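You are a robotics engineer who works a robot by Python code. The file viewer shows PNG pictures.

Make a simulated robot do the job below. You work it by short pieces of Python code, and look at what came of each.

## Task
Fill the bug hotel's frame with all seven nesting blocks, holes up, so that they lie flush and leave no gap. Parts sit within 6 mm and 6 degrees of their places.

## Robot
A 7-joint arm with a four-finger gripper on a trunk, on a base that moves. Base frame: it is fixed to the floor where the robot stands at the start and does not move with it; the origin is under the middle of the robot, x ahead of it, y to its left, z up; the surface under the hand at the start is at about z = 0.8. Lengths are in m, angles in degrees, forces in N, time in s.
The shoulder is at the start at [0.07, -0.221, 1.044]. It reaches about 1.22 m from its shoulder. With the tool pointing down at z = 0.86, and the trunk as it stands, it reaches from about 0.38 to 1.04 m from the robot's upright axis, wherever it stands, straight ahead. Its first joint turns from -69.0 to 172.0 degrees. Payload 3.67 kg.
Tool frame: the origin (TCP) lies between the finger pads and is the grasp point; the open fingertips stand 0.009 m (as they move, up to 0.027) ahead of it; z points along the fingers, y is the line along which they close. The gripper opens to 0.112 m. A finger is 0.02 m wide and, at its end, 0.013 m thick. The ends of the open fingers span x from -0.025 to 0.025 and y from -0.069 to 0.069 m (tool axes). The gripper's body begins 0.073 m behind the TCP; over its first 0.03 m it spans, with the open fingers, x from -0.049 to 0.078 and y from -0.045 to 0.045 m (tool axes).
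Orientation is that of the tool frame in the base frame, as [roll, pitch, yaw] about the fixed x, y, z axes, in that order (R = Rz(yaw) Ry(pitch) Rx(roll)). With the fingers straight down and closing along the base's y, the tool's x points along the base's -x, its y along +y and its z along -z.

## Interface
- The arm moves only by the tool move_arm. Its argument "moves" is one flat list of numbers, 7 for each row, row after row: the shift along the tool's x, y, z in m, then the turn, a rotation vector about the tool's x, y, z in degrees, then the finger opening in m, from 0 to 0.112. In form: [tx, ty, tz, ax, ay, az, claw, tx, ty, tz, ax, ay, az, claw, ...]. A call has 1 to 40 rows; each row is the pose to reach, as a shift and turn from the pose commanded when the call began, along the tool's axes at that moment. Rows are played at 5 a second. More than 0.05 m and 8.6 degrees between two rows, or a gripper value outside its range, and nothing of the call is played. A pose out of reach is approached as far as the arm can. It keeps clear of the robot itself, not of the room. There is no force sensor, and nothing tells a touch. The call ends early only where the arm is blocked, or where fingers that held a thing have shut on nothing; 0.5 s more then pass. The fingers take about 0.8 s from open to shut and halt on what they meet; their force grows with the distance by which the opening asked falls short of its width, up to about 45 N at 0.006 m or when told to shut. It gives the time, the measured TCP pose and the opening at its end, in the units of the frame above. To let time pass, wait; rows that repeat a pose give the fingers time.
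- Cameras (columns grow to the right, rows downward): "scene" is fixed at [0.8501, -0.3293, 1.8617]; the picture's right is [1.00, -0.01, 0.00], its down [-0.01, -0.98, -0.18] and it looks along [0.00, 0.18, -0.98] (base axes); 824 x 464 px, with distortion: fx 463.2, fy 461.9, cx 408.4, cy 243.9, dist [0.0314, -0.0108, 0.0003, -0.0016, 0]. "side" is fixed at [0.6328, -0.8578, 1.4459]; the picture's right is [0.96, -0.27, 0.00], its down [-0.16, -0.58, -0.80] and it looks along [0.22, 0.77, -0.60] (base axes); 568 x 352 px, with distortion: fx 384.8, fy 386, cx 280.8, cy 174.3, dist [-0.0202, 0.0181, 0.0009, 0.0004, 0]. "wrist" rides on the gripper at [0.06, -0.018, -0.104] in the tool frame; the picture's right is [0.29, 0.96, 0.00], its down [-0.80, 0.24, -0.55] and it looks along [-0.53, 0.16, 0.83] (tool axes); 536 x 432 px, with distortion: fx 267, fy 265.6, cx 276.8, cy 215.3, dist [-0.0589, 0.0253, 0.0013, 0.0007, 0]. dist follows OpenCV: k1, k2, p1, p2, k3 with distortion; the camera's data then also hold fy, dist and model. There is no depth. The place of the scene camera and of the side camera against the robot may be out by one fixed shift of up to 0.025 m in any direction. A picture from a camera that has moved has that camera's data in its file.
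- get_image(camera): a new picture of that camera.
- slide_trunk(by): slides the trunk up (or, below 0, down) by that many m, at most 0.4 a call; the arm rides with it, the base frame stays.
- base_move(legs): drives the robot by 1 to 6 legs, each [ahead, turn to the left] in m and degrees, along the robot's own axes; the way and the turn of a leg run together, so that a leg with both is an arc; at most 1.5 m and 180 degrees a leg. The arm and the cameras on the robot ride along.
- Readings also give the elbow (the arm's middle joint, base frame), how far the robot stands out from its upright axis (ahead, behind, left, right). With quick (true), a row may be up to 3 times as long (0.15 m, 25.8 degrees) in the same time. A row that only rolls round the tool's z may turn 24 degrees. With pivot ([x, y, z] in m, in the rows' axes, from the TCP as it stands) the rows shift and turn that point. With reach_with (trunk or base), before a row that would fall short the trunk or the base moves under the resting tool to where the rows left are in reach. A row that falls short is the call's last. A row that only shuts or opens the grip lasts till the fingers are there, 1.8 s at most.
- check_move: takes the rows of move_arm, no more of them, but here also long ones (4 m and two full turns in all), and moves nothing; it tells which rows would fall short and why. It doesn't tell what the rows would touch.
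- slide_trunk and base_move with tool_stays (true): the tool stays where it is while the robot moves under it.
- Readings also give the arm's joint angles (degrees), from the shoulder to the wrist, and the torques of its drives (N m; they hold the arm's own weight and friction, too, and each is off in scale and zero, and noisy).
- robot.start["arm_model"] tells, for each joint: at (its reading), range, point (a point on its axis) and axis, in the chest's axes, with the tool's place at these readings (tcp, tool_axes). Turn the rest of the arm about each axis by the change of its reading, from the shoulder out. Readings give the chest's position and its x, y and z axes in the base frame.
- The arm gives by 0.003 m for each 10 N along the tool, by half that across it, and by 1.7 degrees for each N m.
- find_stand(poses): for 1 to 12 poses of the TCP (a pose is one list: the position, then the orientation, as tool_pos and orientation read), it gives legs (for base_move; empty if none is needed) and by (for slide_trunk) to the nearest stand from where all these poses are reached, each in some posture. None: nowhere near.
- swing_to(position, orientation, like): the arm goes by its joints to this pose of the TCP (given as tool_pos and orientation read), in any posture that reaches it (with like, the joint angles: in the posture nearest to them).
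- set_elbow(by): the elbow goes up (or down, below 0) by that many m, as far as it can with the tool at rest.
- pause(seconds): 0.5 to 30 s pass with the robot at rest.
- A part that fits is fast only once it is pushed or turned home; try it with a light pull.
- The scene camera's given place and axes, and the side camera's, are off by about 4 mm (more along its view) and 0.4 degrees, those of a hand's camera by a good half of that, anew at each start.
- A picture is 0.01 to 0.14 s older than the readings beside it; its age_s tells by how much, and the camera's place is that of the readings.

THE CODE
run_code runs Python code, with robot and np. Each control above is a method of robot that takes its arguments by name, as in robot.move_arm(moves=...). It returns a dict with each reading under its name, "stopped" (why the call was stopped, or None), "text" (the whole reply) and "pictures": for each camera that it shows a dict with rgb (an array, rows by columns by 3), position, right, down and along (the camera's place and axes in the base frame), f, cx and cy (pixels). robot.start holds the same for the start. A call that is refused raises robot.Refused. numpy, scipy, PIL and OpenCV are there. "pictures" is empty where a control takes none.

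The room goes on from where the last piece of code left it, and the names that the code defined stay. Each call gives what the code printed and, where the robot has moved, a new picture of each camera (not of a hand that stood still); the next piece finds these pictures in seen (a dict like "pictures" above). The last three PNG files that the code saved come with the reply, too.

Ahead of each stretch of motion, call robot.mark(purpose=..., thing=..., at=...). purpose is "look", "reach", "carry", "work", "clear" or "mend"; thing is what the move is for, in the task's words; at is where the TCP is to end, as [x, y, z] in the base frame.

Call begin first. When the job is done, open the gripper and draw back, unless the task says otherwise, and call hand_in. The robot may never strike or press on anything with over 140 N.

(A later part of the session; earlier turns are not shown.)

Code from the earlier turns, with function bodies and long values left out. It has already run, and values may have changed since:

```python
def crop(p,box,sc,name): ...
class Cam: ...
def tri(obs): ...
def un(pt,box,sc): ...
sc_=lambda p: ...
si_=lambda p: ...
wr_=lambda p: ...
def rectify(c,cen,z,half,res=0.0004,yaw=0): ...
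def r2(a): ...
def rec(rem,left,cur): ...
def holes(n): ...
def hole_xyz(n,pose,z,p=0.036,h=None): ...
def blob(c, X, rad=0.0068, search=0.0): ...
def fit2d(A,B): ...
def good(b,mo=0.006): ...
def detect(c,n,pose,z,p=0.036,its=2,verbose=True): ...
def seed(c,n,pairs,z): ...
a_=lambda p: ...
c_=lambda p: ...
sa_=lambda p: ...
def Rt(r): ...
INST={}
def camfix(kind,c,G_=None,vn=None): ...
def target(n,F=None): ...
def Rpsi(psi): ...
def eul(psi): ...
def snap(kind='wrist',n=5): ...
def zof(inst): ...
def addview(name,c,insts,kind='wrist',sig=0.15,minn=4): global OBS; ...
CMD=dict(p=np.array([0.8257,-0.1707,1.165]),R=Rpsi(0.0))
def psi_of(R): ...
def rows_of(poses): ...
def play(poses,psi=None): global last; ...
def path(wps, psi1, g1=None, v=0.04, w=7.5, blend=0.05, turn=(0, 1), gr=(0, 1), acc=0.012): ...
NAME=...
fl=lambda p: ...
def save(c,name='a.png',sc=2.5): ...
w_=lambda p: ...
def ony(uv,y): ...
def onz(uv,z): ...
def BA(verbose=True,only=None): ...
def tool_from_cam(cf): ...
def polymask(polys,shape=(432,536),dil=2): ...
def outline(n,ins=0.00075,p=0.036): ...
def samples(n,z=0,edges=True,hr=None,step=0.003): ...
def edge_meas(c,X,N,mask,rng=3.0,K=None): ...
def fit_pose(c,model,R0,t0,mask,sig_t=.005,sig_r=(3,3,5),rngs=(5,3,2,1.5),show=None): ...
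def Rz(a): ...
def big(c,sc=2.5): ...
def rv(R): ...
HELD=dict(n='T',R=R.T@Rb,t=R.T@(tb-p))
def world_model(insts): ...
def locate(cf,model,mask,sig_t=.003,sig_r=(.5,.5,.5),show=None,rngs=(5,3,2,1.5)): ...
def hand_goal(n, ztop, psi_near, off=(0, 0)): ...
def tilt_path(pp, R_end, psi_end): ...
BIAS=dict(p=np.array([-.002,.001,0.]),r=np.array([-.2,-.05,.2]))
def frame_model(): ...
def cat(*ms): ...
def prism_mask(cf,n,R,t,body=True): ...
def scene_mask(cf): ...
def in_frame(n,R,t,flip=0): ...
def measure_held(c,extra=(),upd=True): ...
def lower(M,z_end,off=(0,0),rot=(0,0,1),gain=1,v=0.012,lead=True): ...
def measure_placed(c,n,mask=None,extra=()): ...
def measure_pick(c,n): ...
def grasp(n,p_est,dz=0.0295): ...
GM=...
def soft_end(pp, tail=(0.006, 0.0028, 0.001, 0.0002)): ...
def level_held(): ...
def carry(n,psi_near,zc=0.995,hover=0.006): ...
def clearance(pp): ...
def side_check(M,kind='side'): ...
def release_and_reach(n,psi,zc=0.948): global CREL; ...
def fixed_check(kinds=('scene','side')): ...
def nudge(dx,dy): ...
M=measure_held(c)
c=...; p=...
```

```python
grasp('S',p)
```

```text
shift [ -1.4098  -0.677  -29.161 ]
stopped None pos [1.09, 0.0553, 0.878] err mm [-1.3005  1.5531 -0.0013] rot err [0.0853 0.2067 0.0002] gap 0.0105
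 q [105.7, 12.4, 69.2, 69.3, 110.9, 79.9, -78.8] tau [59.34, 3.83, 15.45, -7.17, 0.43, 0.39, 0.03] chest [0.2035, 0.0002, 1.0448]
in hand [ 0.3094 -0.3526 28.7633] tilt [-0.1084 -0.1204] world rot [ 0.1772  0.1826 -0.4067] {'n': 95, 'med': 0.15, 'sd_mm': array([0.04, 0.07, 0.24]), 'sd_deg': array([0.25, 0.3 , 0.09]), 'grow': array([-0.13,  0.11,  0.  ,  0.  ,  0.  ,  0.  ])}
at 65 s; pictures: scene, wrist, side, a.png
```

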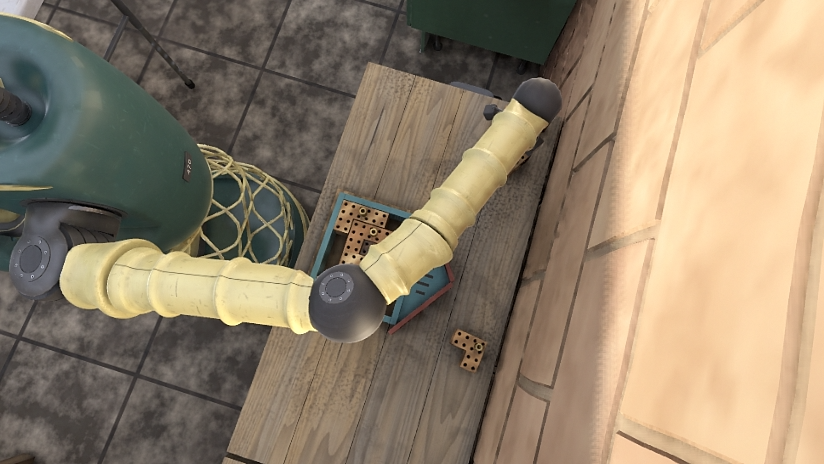

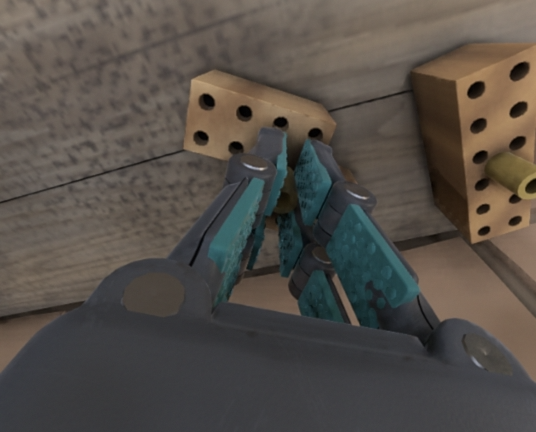

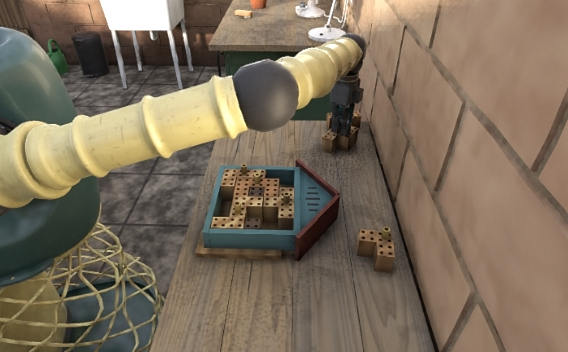

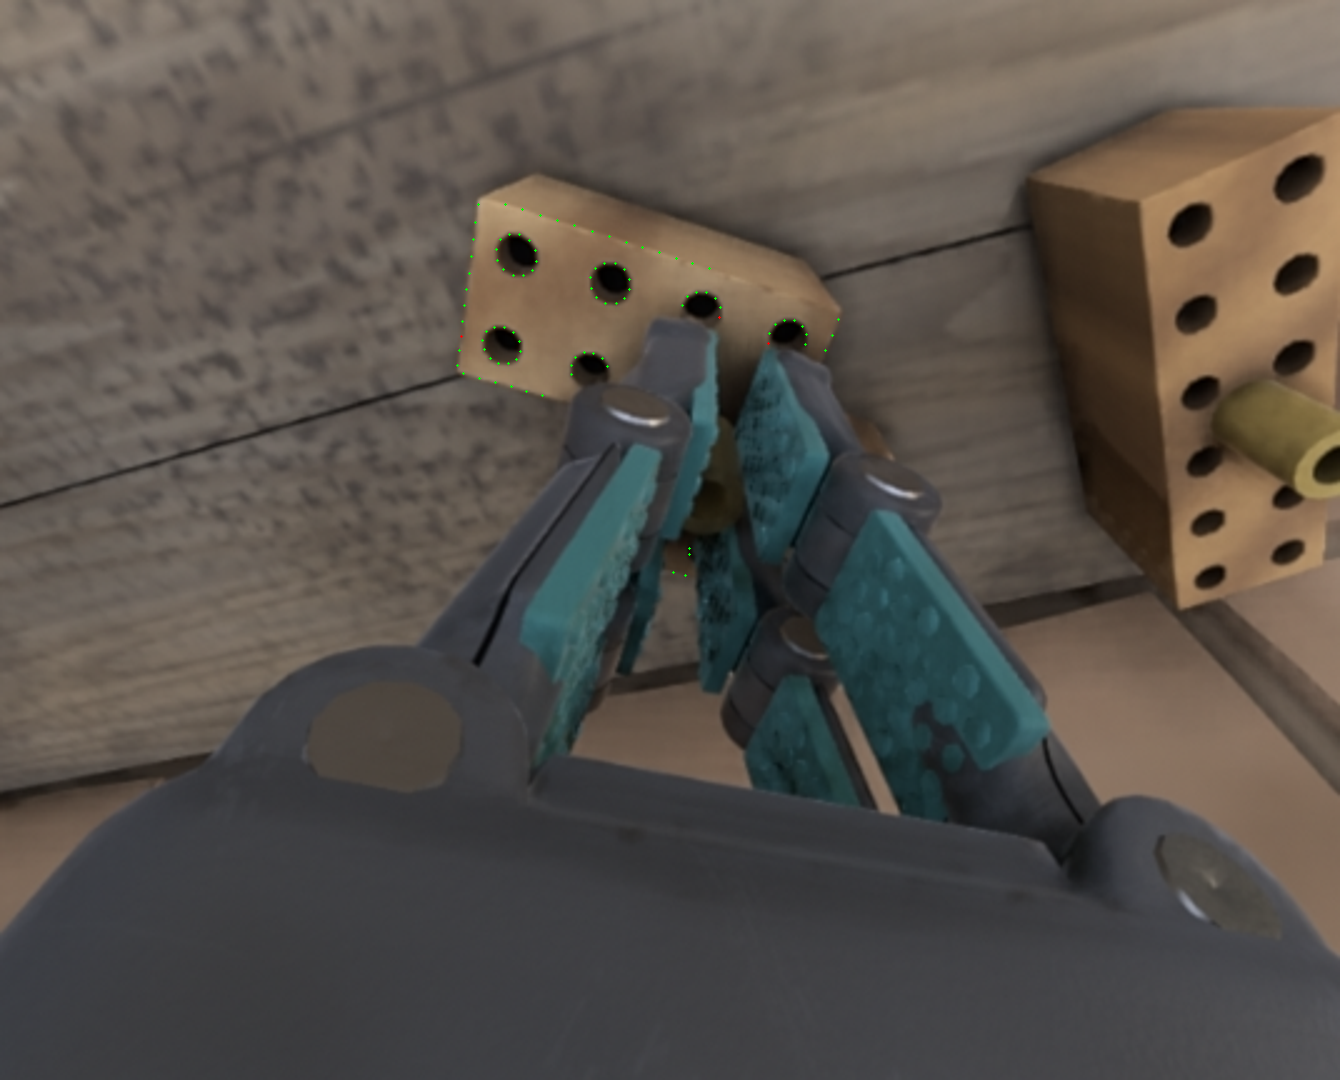

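```python
BIAS.update(p=np.array([-.0012,.0010,-.0005]),r=np.array([0,.05,.05]))
if carry('S',-107.3):
    c=snap(); M=measure_held(c); s=side_check(M); s1=side_check(M,'scene')
```

```text
21 every row is in reach psi -106.86427749990084 clear (0.0126, ('Z', 'p'), 0.055)
stopped None pos [0.788, -0.2601, 0.9446] err mm [-0.2629  1.3277  0.3393] rot err [-0.0289 -0.0458  0.3143] gap 0.0105
 q [131.5, 58.6, 56.6, 124.9, 108.6, 81.4, -14.6] tau [33.83, -14.98, 17.0, -5.42, 0.27, 0.36, 0.22] chest [0.2036, -0.0003, 1.0448]
in hand [ 0.369  -0.2948 28.6939] tilt [-0.1843 -0.2185] change [-0.2187  0.1841 -0.1037] {'n': 90, 'med': 0.13, 'sd_mm': array([0.05, 0.06, 0.28]), 'sd_deg': array([0.33, 0.38, 0.11]), 'grow': array([-0.11,  0.07,  0.  ,  0.  ,  0.  ,  0.  ])}
tool [ 0.7871 -0.261   0.9441] vs cmd [-1.1369  0.4541 -0.1403] [-0.0968 -0.0309  0.3119] vs reading [-1.833  -3.0208  0.1394] [-0.114  -0.066   0.0758] {'n': 636, 'med': 0.14, 'sd_mm': array([0.13, 0.2 , 0.06]), 'sd_deg': array([0.06, 0.04, 0.01]), 'grow': array([-0.04, -0.01, -0.6 , -0.25, -0.15,  0.  ])}
block top err mm [ 0.3316 -0.4778 56.4282] bottom [ 0.6129 -0.3739  6.4291] rot [ 0.1179 -0.3228  0.3659]
side S 6 offset mm [0.0561 0.2577]
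side F 3 offset mm [0.0797 0.0643]
side T 2 offset mm [-0.2937 -0.0877]
side U 10 offset mm [-0.0215 -0.0756]
side L 9 offset mm [-0.0536  0.0624]
side Z 11 offset mm [0.0175 0.1133]
scene S 3 offset mm [0.3135 0.0536]
scene T 7 offset mm [0.0924 0.0777]
scene U 14 offset mm [-0.1644  0.1002]
scene L 13 offset mm [-0.0651  0.0024]
scene Z 1 offset mm [0.0092 0.1653]
at 69 s; pictures: scene, wrist, side, a.png
```

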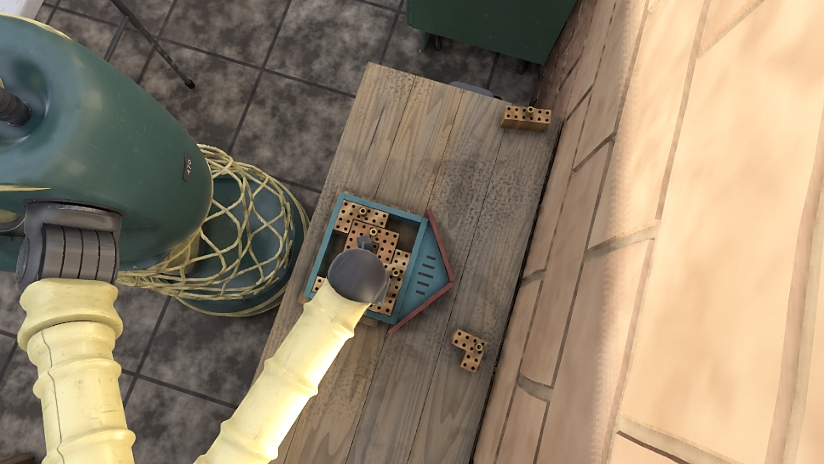

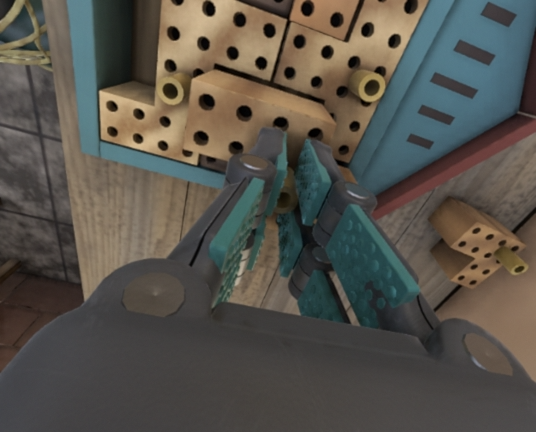

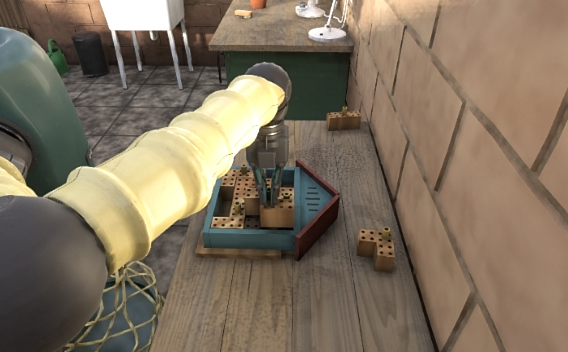

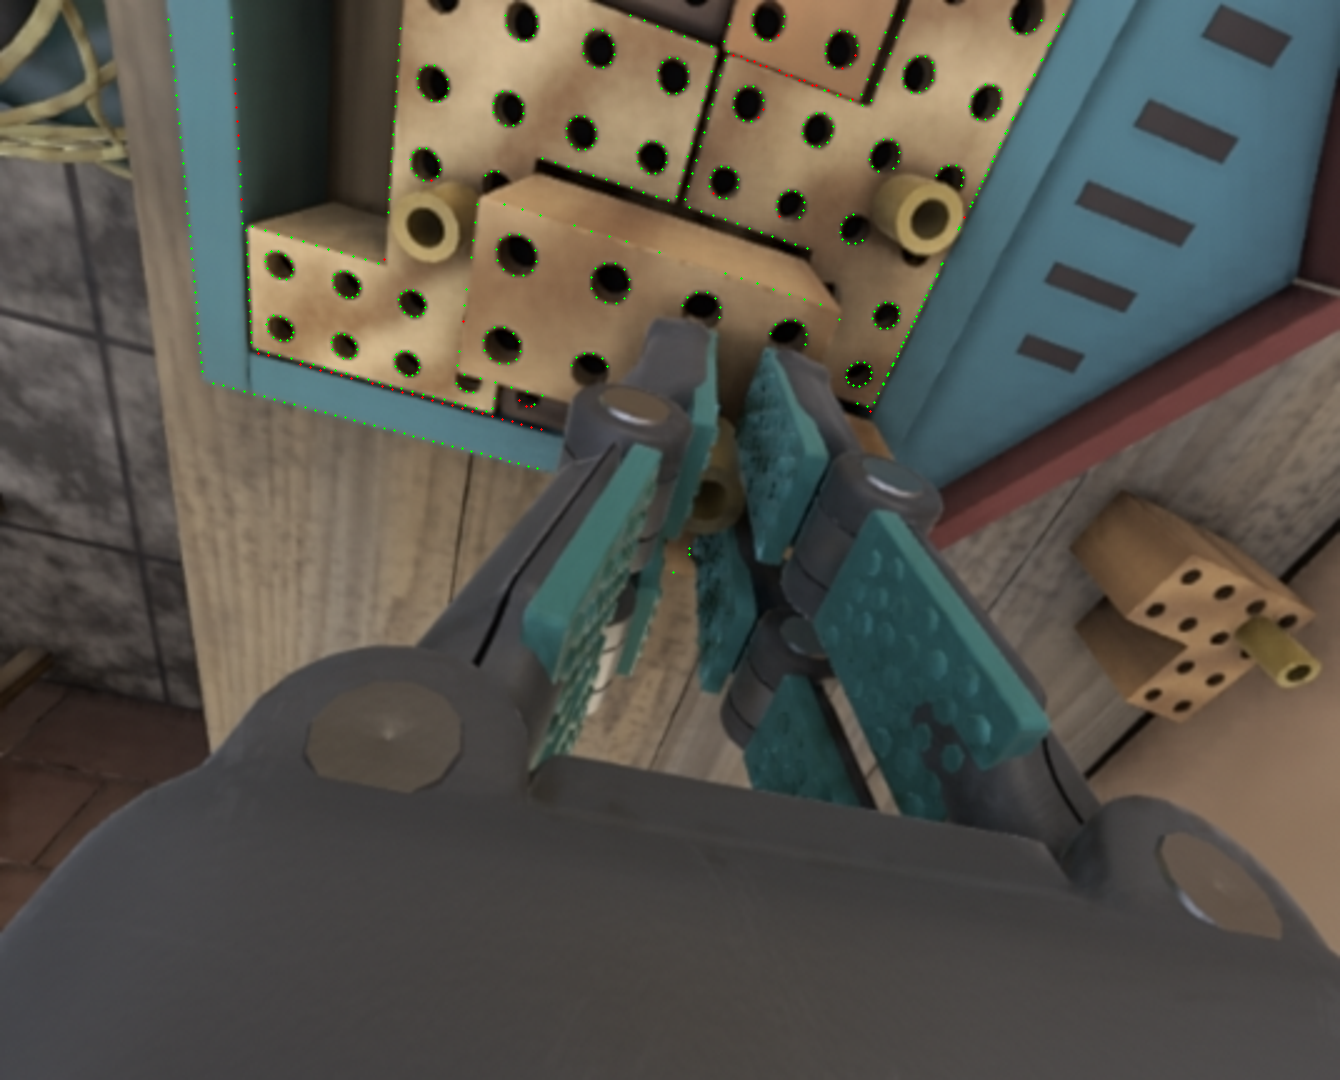

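```python
M['e'][:2]=M['eb'][:2]=[.0005,-.00035]
lower(M,0.0462,off=(-.0002,-.00005),rot=(0,0,.7),v=0.005)
c=snap(); M=measure_held(c); s=side_check(M); s1=side_check(M,'scene')
```

```text
correct [-0.5807  0.4942  0.    ] [ 0.      0.     -0.2562] dz -10.22824573528515
stopped None pos [0.7871, -0.2597, 0.9342] err mm [-0.5822  1.2336  0.1676] rot err [-0.0292 -0.0456  0.0704] gap 0.0105
 q [131.0, 58.6, 56.1, 125.3, 107.8, 80.6, -13.8] tau [34.49, -14.08, 17.12, -6.48, 0.18, 0.15, -0.03] chest [0.2036, -0.0002, 1.0448]
in hand [ 0.3945 -0.2969 28.6597] tilt [-0.336 -0.404] change [-0.1857  0.1515 -0.0427] {'n': 93, 'med': 0.12, 'sd_mm': array([0.05, 0.06, 0.26]), 'sd_deg': array([0.31, 0.35, 0.1 ]), 'grow': array([-0.14,  0.08,  0.  ,  0.  ,  0.  ,  0.  ])}
tool [ 0.7861 -0.2602  0.9341] vs cmd [-1.6215  0.6846  0.1163] [-0.1042 -0.0446  0.0859] vs reading [-0.0834 -1.4911 -0.7762] [-0.1725 -0.0366 -0.0465] {'n': 626, 'med': 0.14, 'sd_mm': array([0.11, 0.18, 0.05]), 'sd_deg': array([0.06, 0.03, 0.01]), 'grow': array([-0.09,  0.01,  0.12, -0.25, -0.2 ,  0.  ])}
block top err mm [-0.8928 -0.0767 46.4906] bottom [-0.4355  0.1556 -3.5067] rot [ 0.2665 -0.5239 -0.0733]
side S 6 offset mm [ 0.2596 -0.3963]
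side F 3 offset mm [-0.0308  0.3087]
side T 4 offset mm [-0.4684 -0.4053]
side U 8 offset mm [ 0.0313 -0.0738]
side L 7 offset mm [-0.1409  0.0377]
side Z 10 offset mm [0.0696 0.0733]
scene S 3 offset mm [0.4616 0.0425]
scene T 7 offset mm [0.0862 0.1085]
scene U 14 offset mm [-0.1646  0.09  ]
scene L 13 offset mm [-0.0646 -0.002 ]
scene Z 2 offset mm [-0.0016  0.015 ]
at 70 s; pictures: scene, wrist, side, a.png
```

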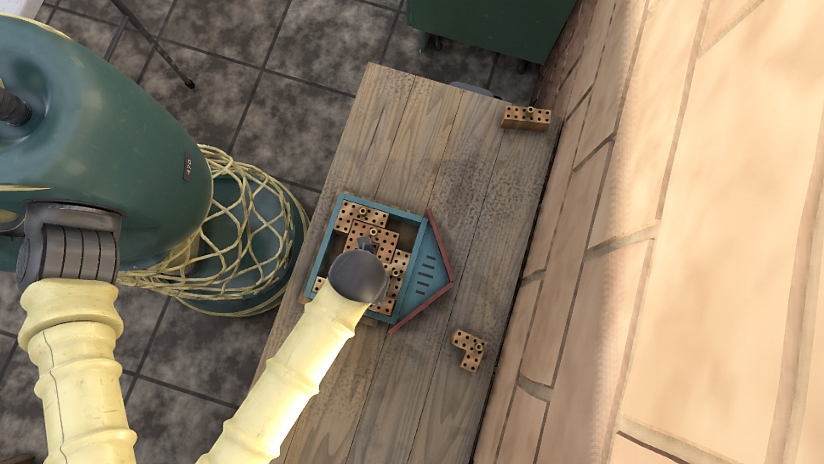

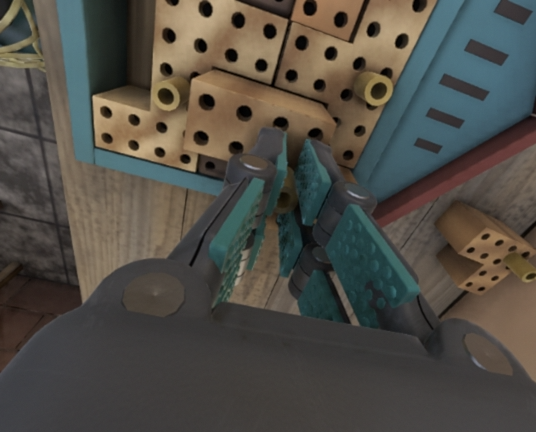

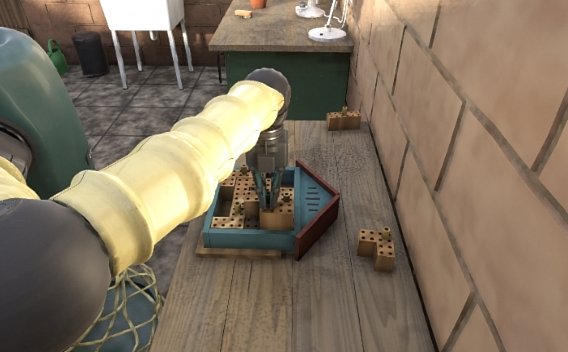

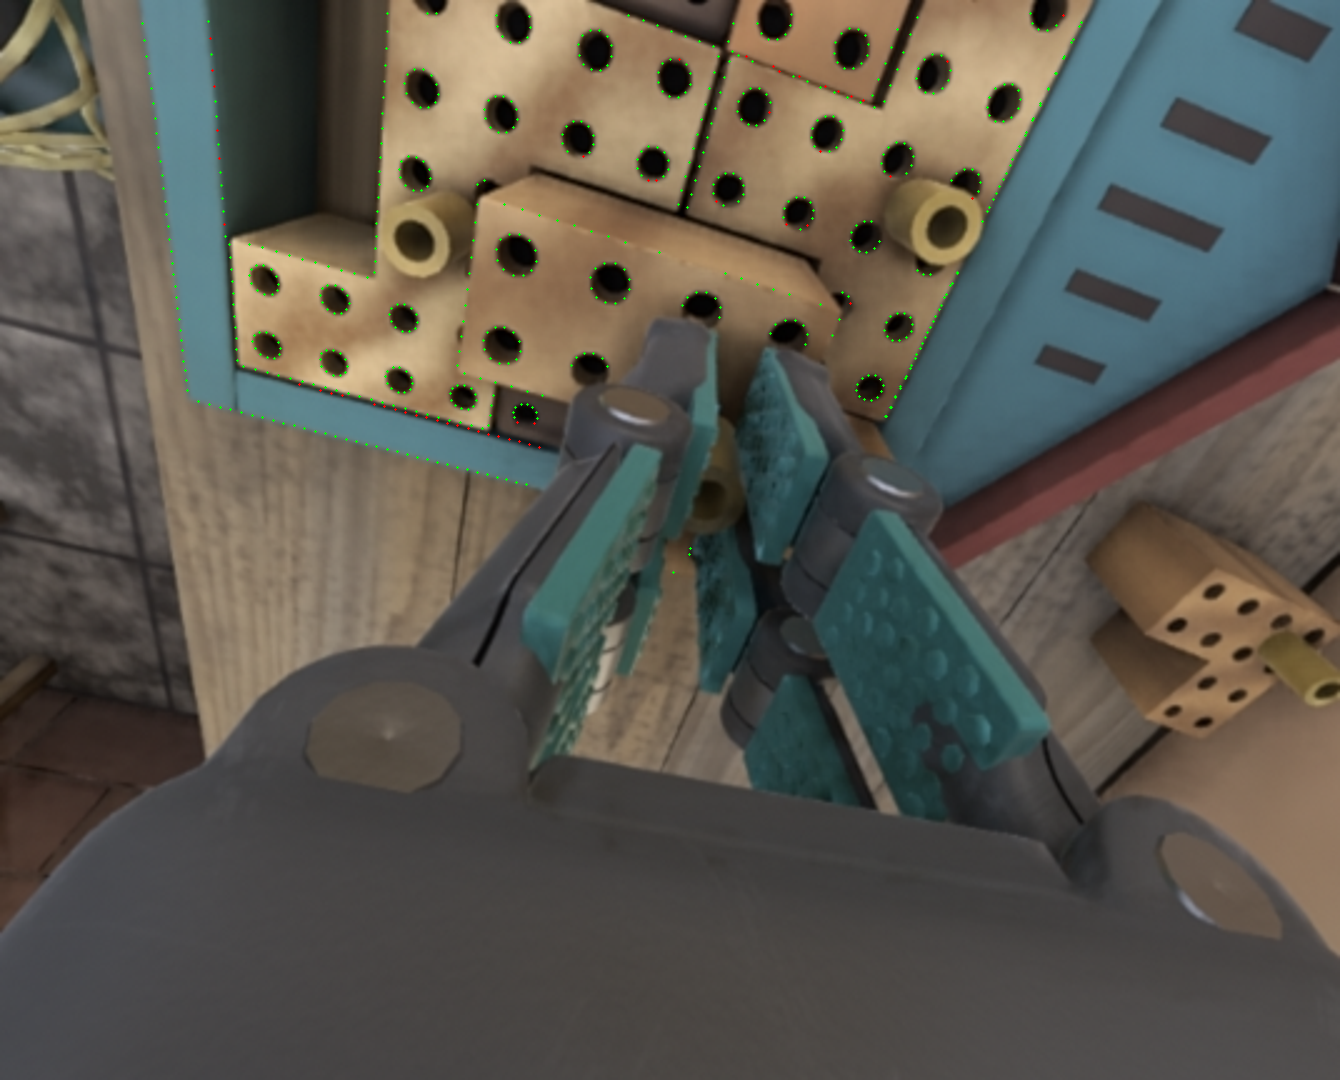

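```python
M['e'][:2]=M['eb'][:2]=[-.00055,0]
lower(M,-0.0007,off=(.0001,.0003),rot=(0,0,0))
c=snap(); M=measure_held(c)
```

```text
correct [0.7098 0.0929 0.    ] [0. 0. 0.] dz -47.190648997810406
stopped None pos [0.7881, -0.259, 0.888] err mm [-0.292   1.8406  1.1582] rot err [0.0002 0.05   0.0704] gap 0.0105
 q [127.2, 58.6, 54.6, 126.1, 103.6, 77.3, -12.7] tau [33.67, -11.55, 16.46, -3.67, 0.46, -0.08, -0.1] chest [0.2035, -0.0003, 1.0452]
in hand [ 0.3497 -0.2853 28.954 ] tilt [-0.1261 -0.0729] change [ 0.3311 -0.21   -0.012 ] {'n': 102, 'med': 0.1, 'sd_mm': array([0.04, 0.05, 0.18]), 'sd_deg': array([0.19, 0.3 , 0.08]), 'grow': array([-0.05,  0.07,  0.  ,  0.  ,  0.  ,  0.  ])}
tool [ 0.7876 -0.2607  0.8876] vs cmd [-0.7457  0.1823  0.7324] [0.0153 0.1185 0.057 ] vs reading [-0.9732 -1.5817 -0.8641] [-0.0425 -0.0165 -0.0168] {'n': 587, 'med': 0.14, 'sd_mm': array([0.06, 0.1 , 0.04]), 'sd_deg': array([0.04, 0.02, 0.01]), 'grow': array([-0.09,  0.1 ,  0.2 , -0.35, -0.07,  0.  ])}
block top err mm [ 0.6588 -0.0075 -0.3769] bottom [  0.661    0.0975 -50.3768] rot [ 0.1203 -0.0024 -0.0912]
at 72 s; pictures: scene, wrist, side, a.png
```

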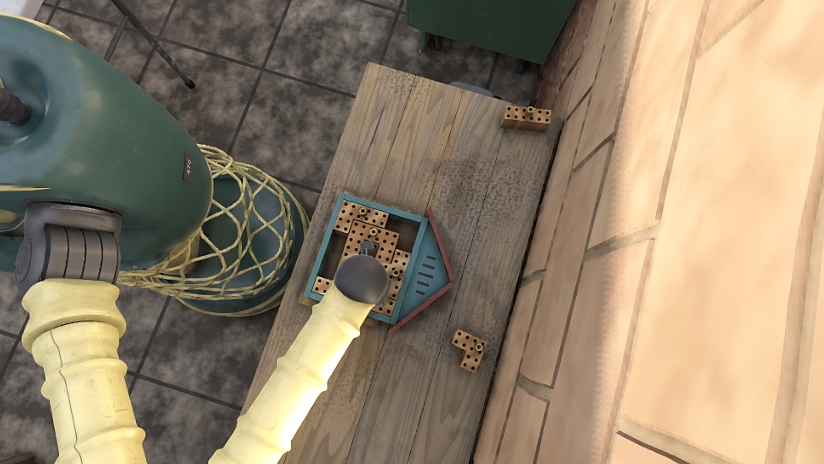

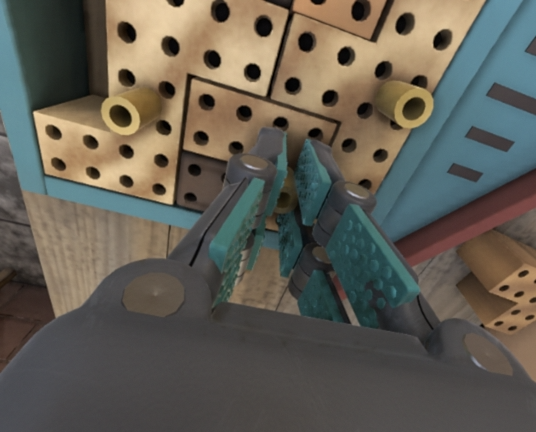

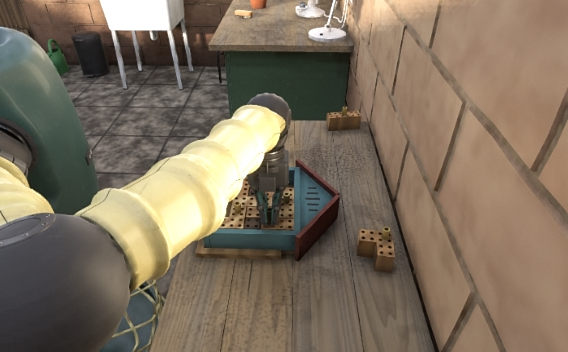

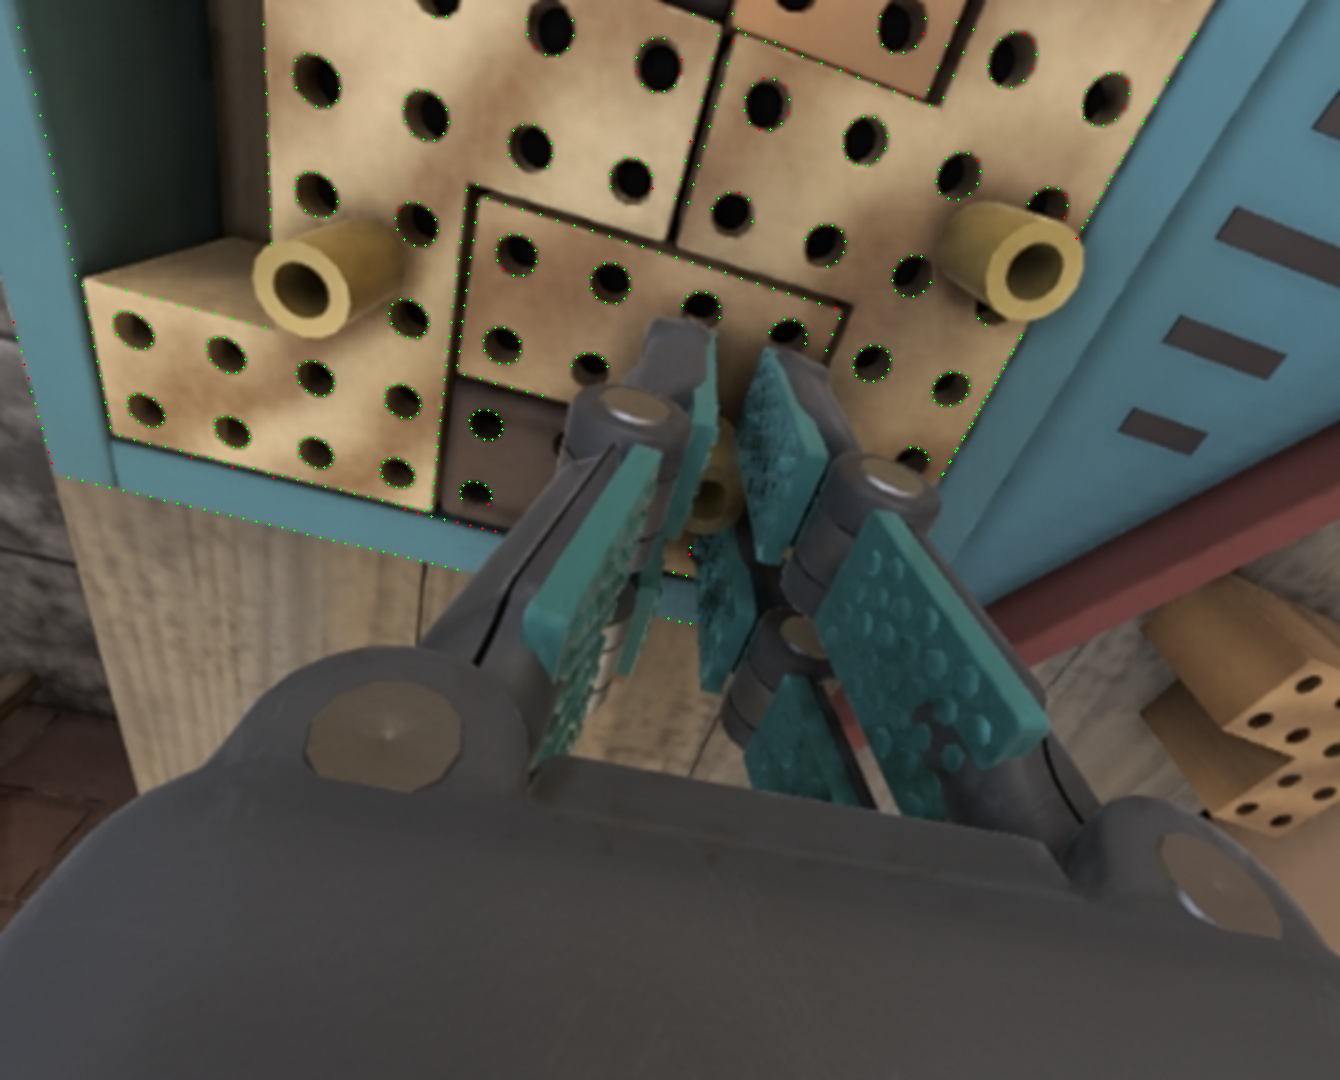

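```python
BIAS.update(p=np.array([-.0025,.0024,-.0005]))
if release_and_reach('I',-67):
    c=snap(); p,R,info=measure_pick(c,'I'); fixed_check(('side',))
```

```text
22 every row is in reach
stopped None pos [0.7892, -0.26, 0.8862] err mm [ 0.808   0.8406 -0.6418] rot err [0.0958 0.0205 0.0705] gap 0.0343
 q [127.1, 58.6, 54.5, 126.1, 103.5, 77.2, -12.7] tau [34.49, -13.31, 17.05, -5.31, 0.29, 0.31, 0.13] chest [0.2035, -0.0002, 1.0451]
placed S [ 0.5605  0.2752 -0.1734] [ 0.0039  0.0096 -0.036 ] 553 0.12 153 0.09
stopped None pos [1.1451, 0.158, 0.9079] err mm [-1.5336  1.4798  0.7378] rot err [ 0.0532  0.131  -0.1999] gap 0.0343
 q [103.3, -3.5, 70.0, 44.1, 114.3, 85.6, -68.4] tau [61.12, 6.7, 12.04, -7.3, 0.29, 0.23, -0.05] chest [0.2036, 0.0004, 1.0446]
tool [1.1441 0.1581 0.9067] vs cmd [-2.5484  1.5993 -0.4664] [ 0.1079  0.1696 -0.3014] vs reading [-0.8697 -1.168  -0.5955] [-0.0006 -0.0002 -0.1064] {'n': 115, 'med': 0.13, 'sd_mm': array([0.06, 0.07, 0.19]), 'sd_deg': array([0.01, 0.01, 0.05]), 'grow': array([-0.12,  0.01,  0.  ,  0.  ,  0.  ,  0.  ])}
stub from tool [  0.0484   0.8007 -58.0336]
side F 7 from place mm [ 0.07 -0.04] yaw -0.01
side T 10 from place mm [0.97 0.12] yaw -0.03
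side U 18 from place mm [-0.28 -1.06] yaw -0.04
side L 11 from place mm [-0.96  0.16] yaw -0.16
side Z 15 from place mm [0.29 0.28] yaw 0.02
side S 10 from place mm [0.6  0.26] yaw -0.19
at 77 s; pictures: scene, wrist, side, a.png
```

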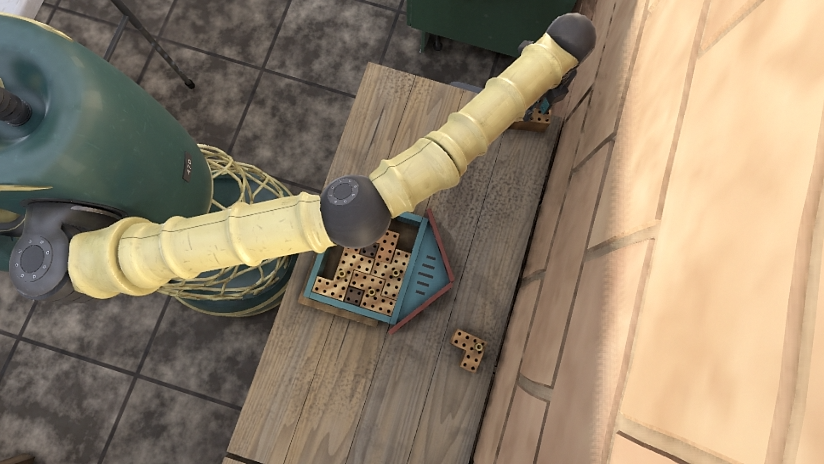

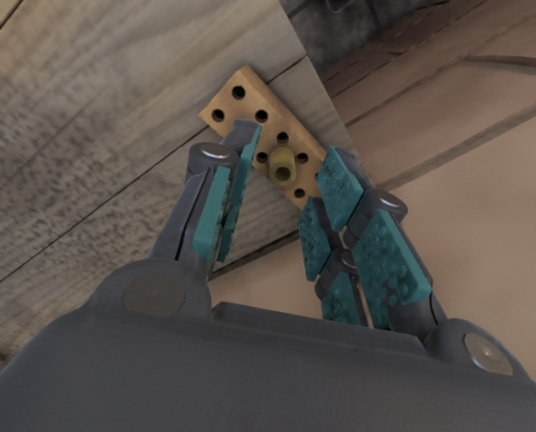

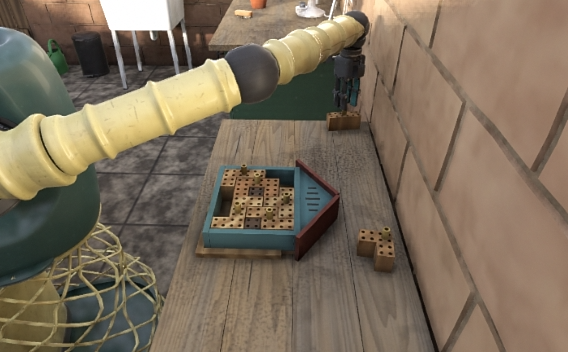

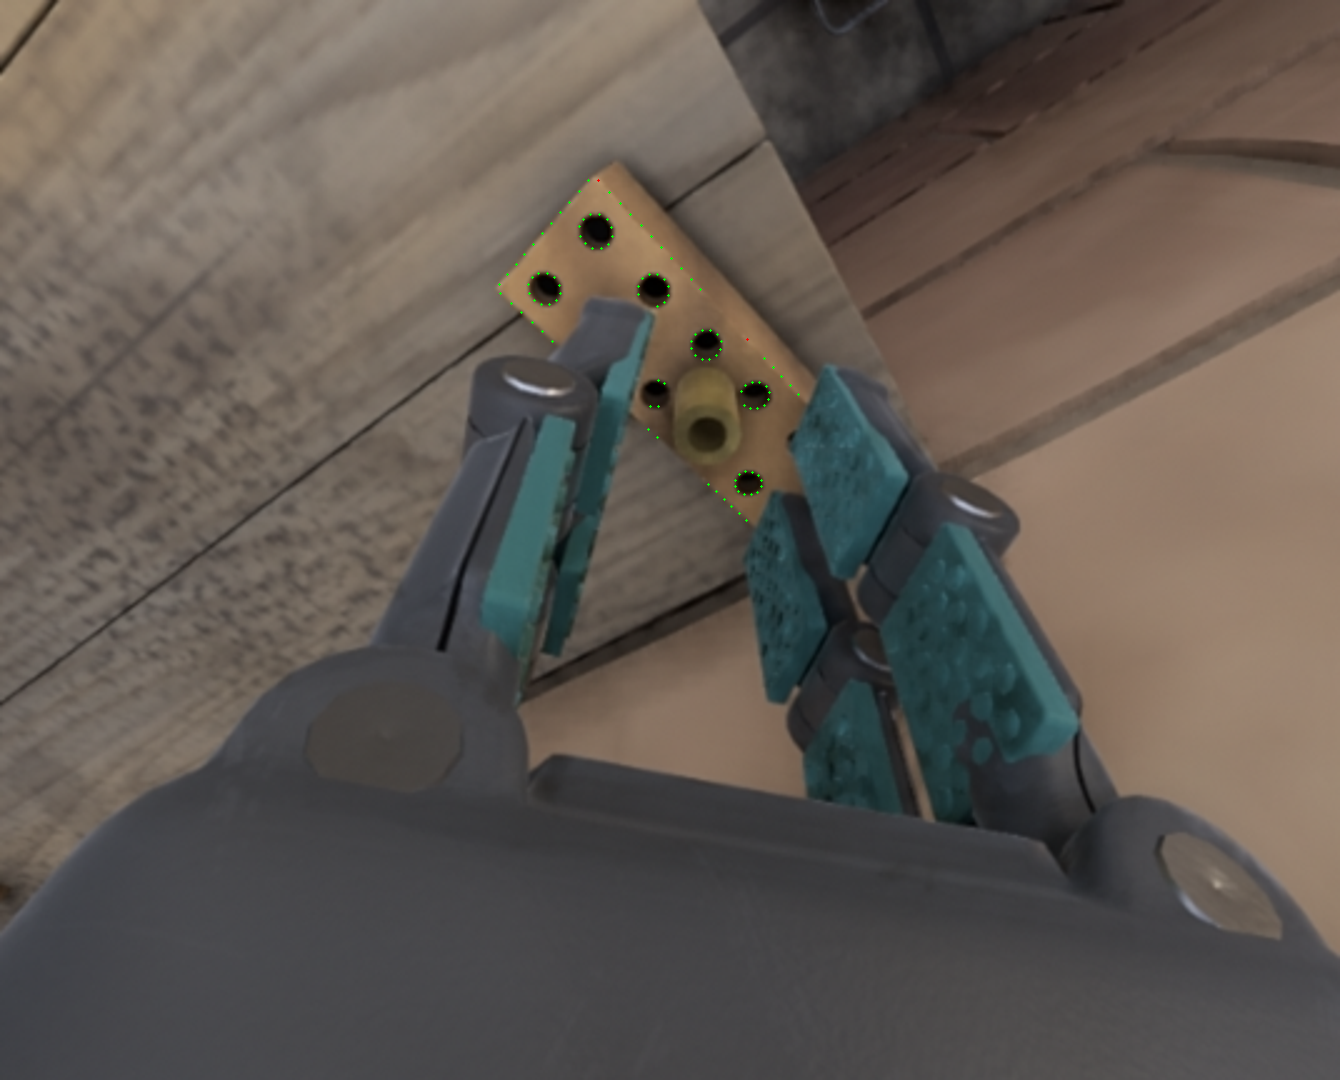

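```python
grasp('I',p)
```

```text
shift [  0.0484   0.8007 -28.5336]
stopped None pos [1.1465, 0.1598, 0.8802] err mm [-0.182   2.4791  1.5713] rot err [0.1447 0.1704 0.2002] gap 0.0101
 q [101.8, -3.5, 69.5, 44.6, 113.5, 84.1, -68.4] tau [62.72, 7.72, 12.58, -7.26, 0.45, 0.27, 0.02] chest [0.2036, 0.0003, 1.0446]
in hand [ 0.0145 -0.5294 30.8448] tilt [-0.0972 -0.3763] world rot [ 0.2415 -0.0776 -0.2594] {'n': 61, 'med': 0.12, 'sd_mm': array([0.03, 0.15, 0.45]), 'sd_deg': array([0.39, 0.29, 0.12]), 'grow': array([-0.01,  0.08,  0.  ,  0.  ,  0.  ,  0.  ])}
at 79 s; pictures: scene, wrist, side, a.png
```

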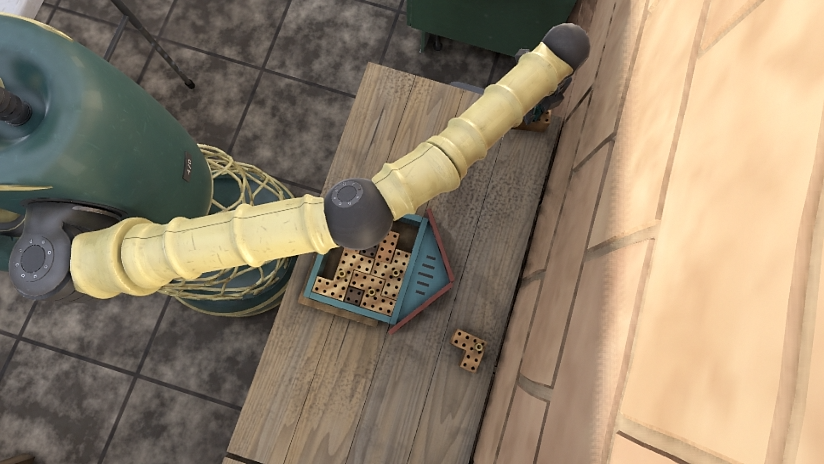

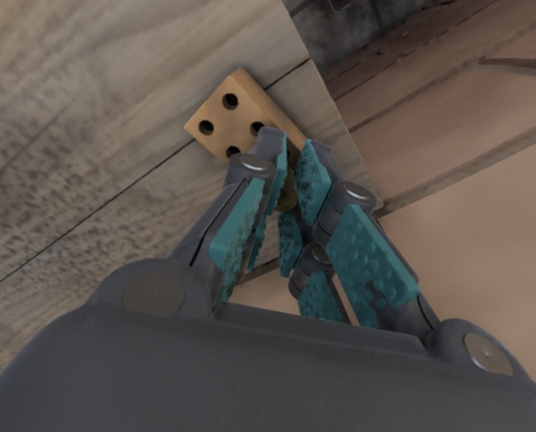

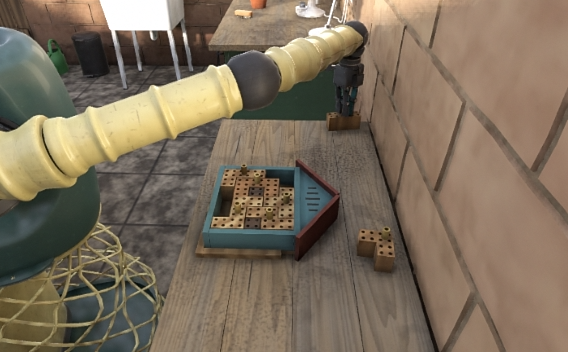

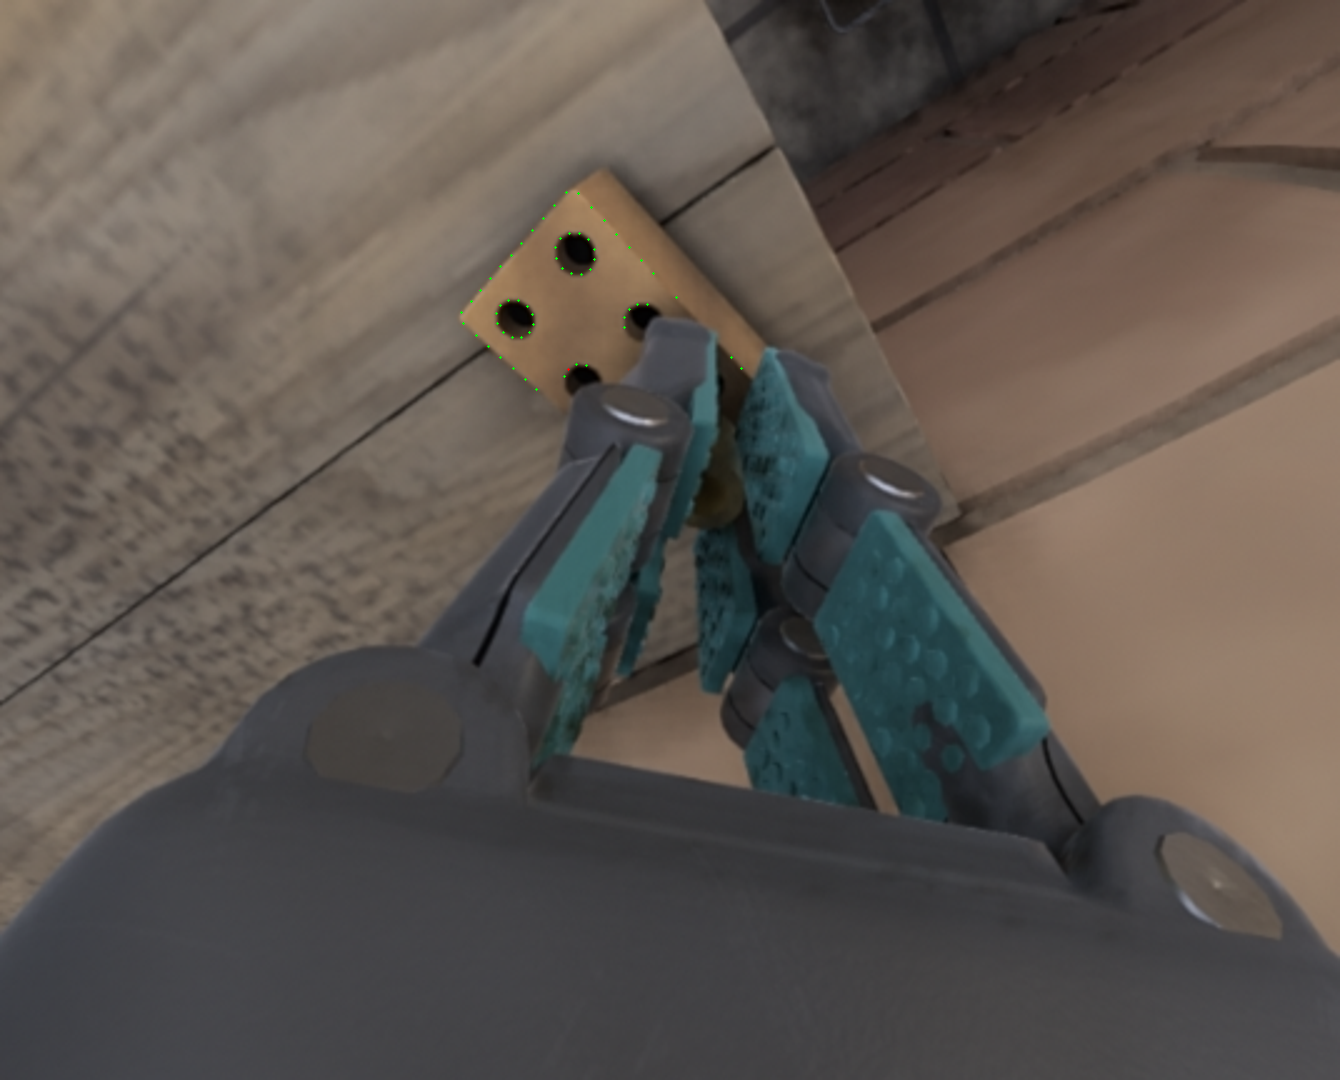

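```python
def centred(M,c):
    # second estimate, with the stub taken as centred and upright between the fingers
    n=HELD['n']; keep=HELD['R'].copy(); level_held(); R0=M['R']@HELD['R']; HELD['R']=keep
    Rb,tb,info=fit_pose(M['c'],samples(n),R0,M['p']+M['R']@[.00033,-.00022,HELD['t'][2]],GM,sig_t=np.array([1e-5,1e-5,.002]),sig_r=(.02,.02,2),rngs=(2,1.5))
    e,er=in_frame(n,Rb,tb,HELD['flip']); print('if centred',e*1e3,er,info['med'])
BIAS.update(p=np.array([-.0012,.0008,-.0004]),r=np.array([0,.05,.05]))
if carry('I',12):
    c=snap(); M=measure_held(c); centred(M,c); s=side_check(M); s1=side_check(M,'scene')
```

```text
24 every row is in reach psi 12.926780251650712 clear (0.01, ('Z', 'p'), 0.036)
stopped None pos [0.701, -0.175, 0.9466] err mm [0.1582 1.5756 0.3578] rot err [ 0.1198 -0.0251  0.1234] gap 0.0101
 q [117.8, 56.5, 77.0, 135.6, 108.0, 86.6, -116.1] tau [31.72, -7.9, 15.48, -6.91, -0.01, 0.42, -0.1] chest [0.2035, -0.0001, 1.0449]
in hand [ 0.2268 -0.3722 30.6558] tilt [-0.4769 -0.2162] change [-0.2175  0.4763 -0.3142] {'n': 56, 'med': 0.13, 'sd_mm': array([0.2 , 0.06, 0.55]), 'sd_deg': array([0.51, 0.63, 0.17]), 'grow': array([-0.07,  0.08,  0.  ,  0.  ,  0.  ,  0.  ])}
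tool [ 0.7005 -0.1753  0.9468] vs cmd [-0.3386  1.3051  0.5846] [0.016  0.0613 0.1843] vs reading [0.2651 0.0588 0.2284] [0.0132 0.008  0.0351] {'n': 889, 'med': 0.11, 'sd_mm': array([0.12, 0.12, 0.13]), 'sd_deg': array([0.03, 0.04, 0.01]), 'grow': array([-0.  , -0.07,  0.09, -1.31,  0.21,  0.  ])}
block top err mm [ 0.4021  0.7739 57.1736] bottom [-0.066   0.7367  7.1758] rot [-0.0405  0.5365  0.4485]
if centred [ 0.2376  0.8469 57.1046] [0.0123 0.0167 0.6849] 0.1
side I 2 offset mm [ 0.4528 -0.0829]
side F 6 offset mm [ 0.0535 -0.0158]
side T 12 offset mm [ 0.0388 -0.0208]
side U 20 offset mm [0.0476 0.0251]
side L 6 offset mm [-0.0108  0.0055]
side Z 17 offset mm [0.1599 0.0323]
side S 14 offset mm [ 0.0696 -0.0743]
scene I 3 offset mm [ 0.1404 -0.3669]
scene F 3 offset mm [ 0.0428 -0.0187]
scene T 12 offset mm [0.032  0.0565]
scene U 16 offset mm [-0.0665  0.1067]
scene L 11 offset mm [0.0516 0.0022]
scene Z 18 offset mm [-0.0074 -0.0708]
scene S 14 offset mm [ 0.0044 -0.1501]
at 84 s; pictures: scene, wrist, side, a.png
```

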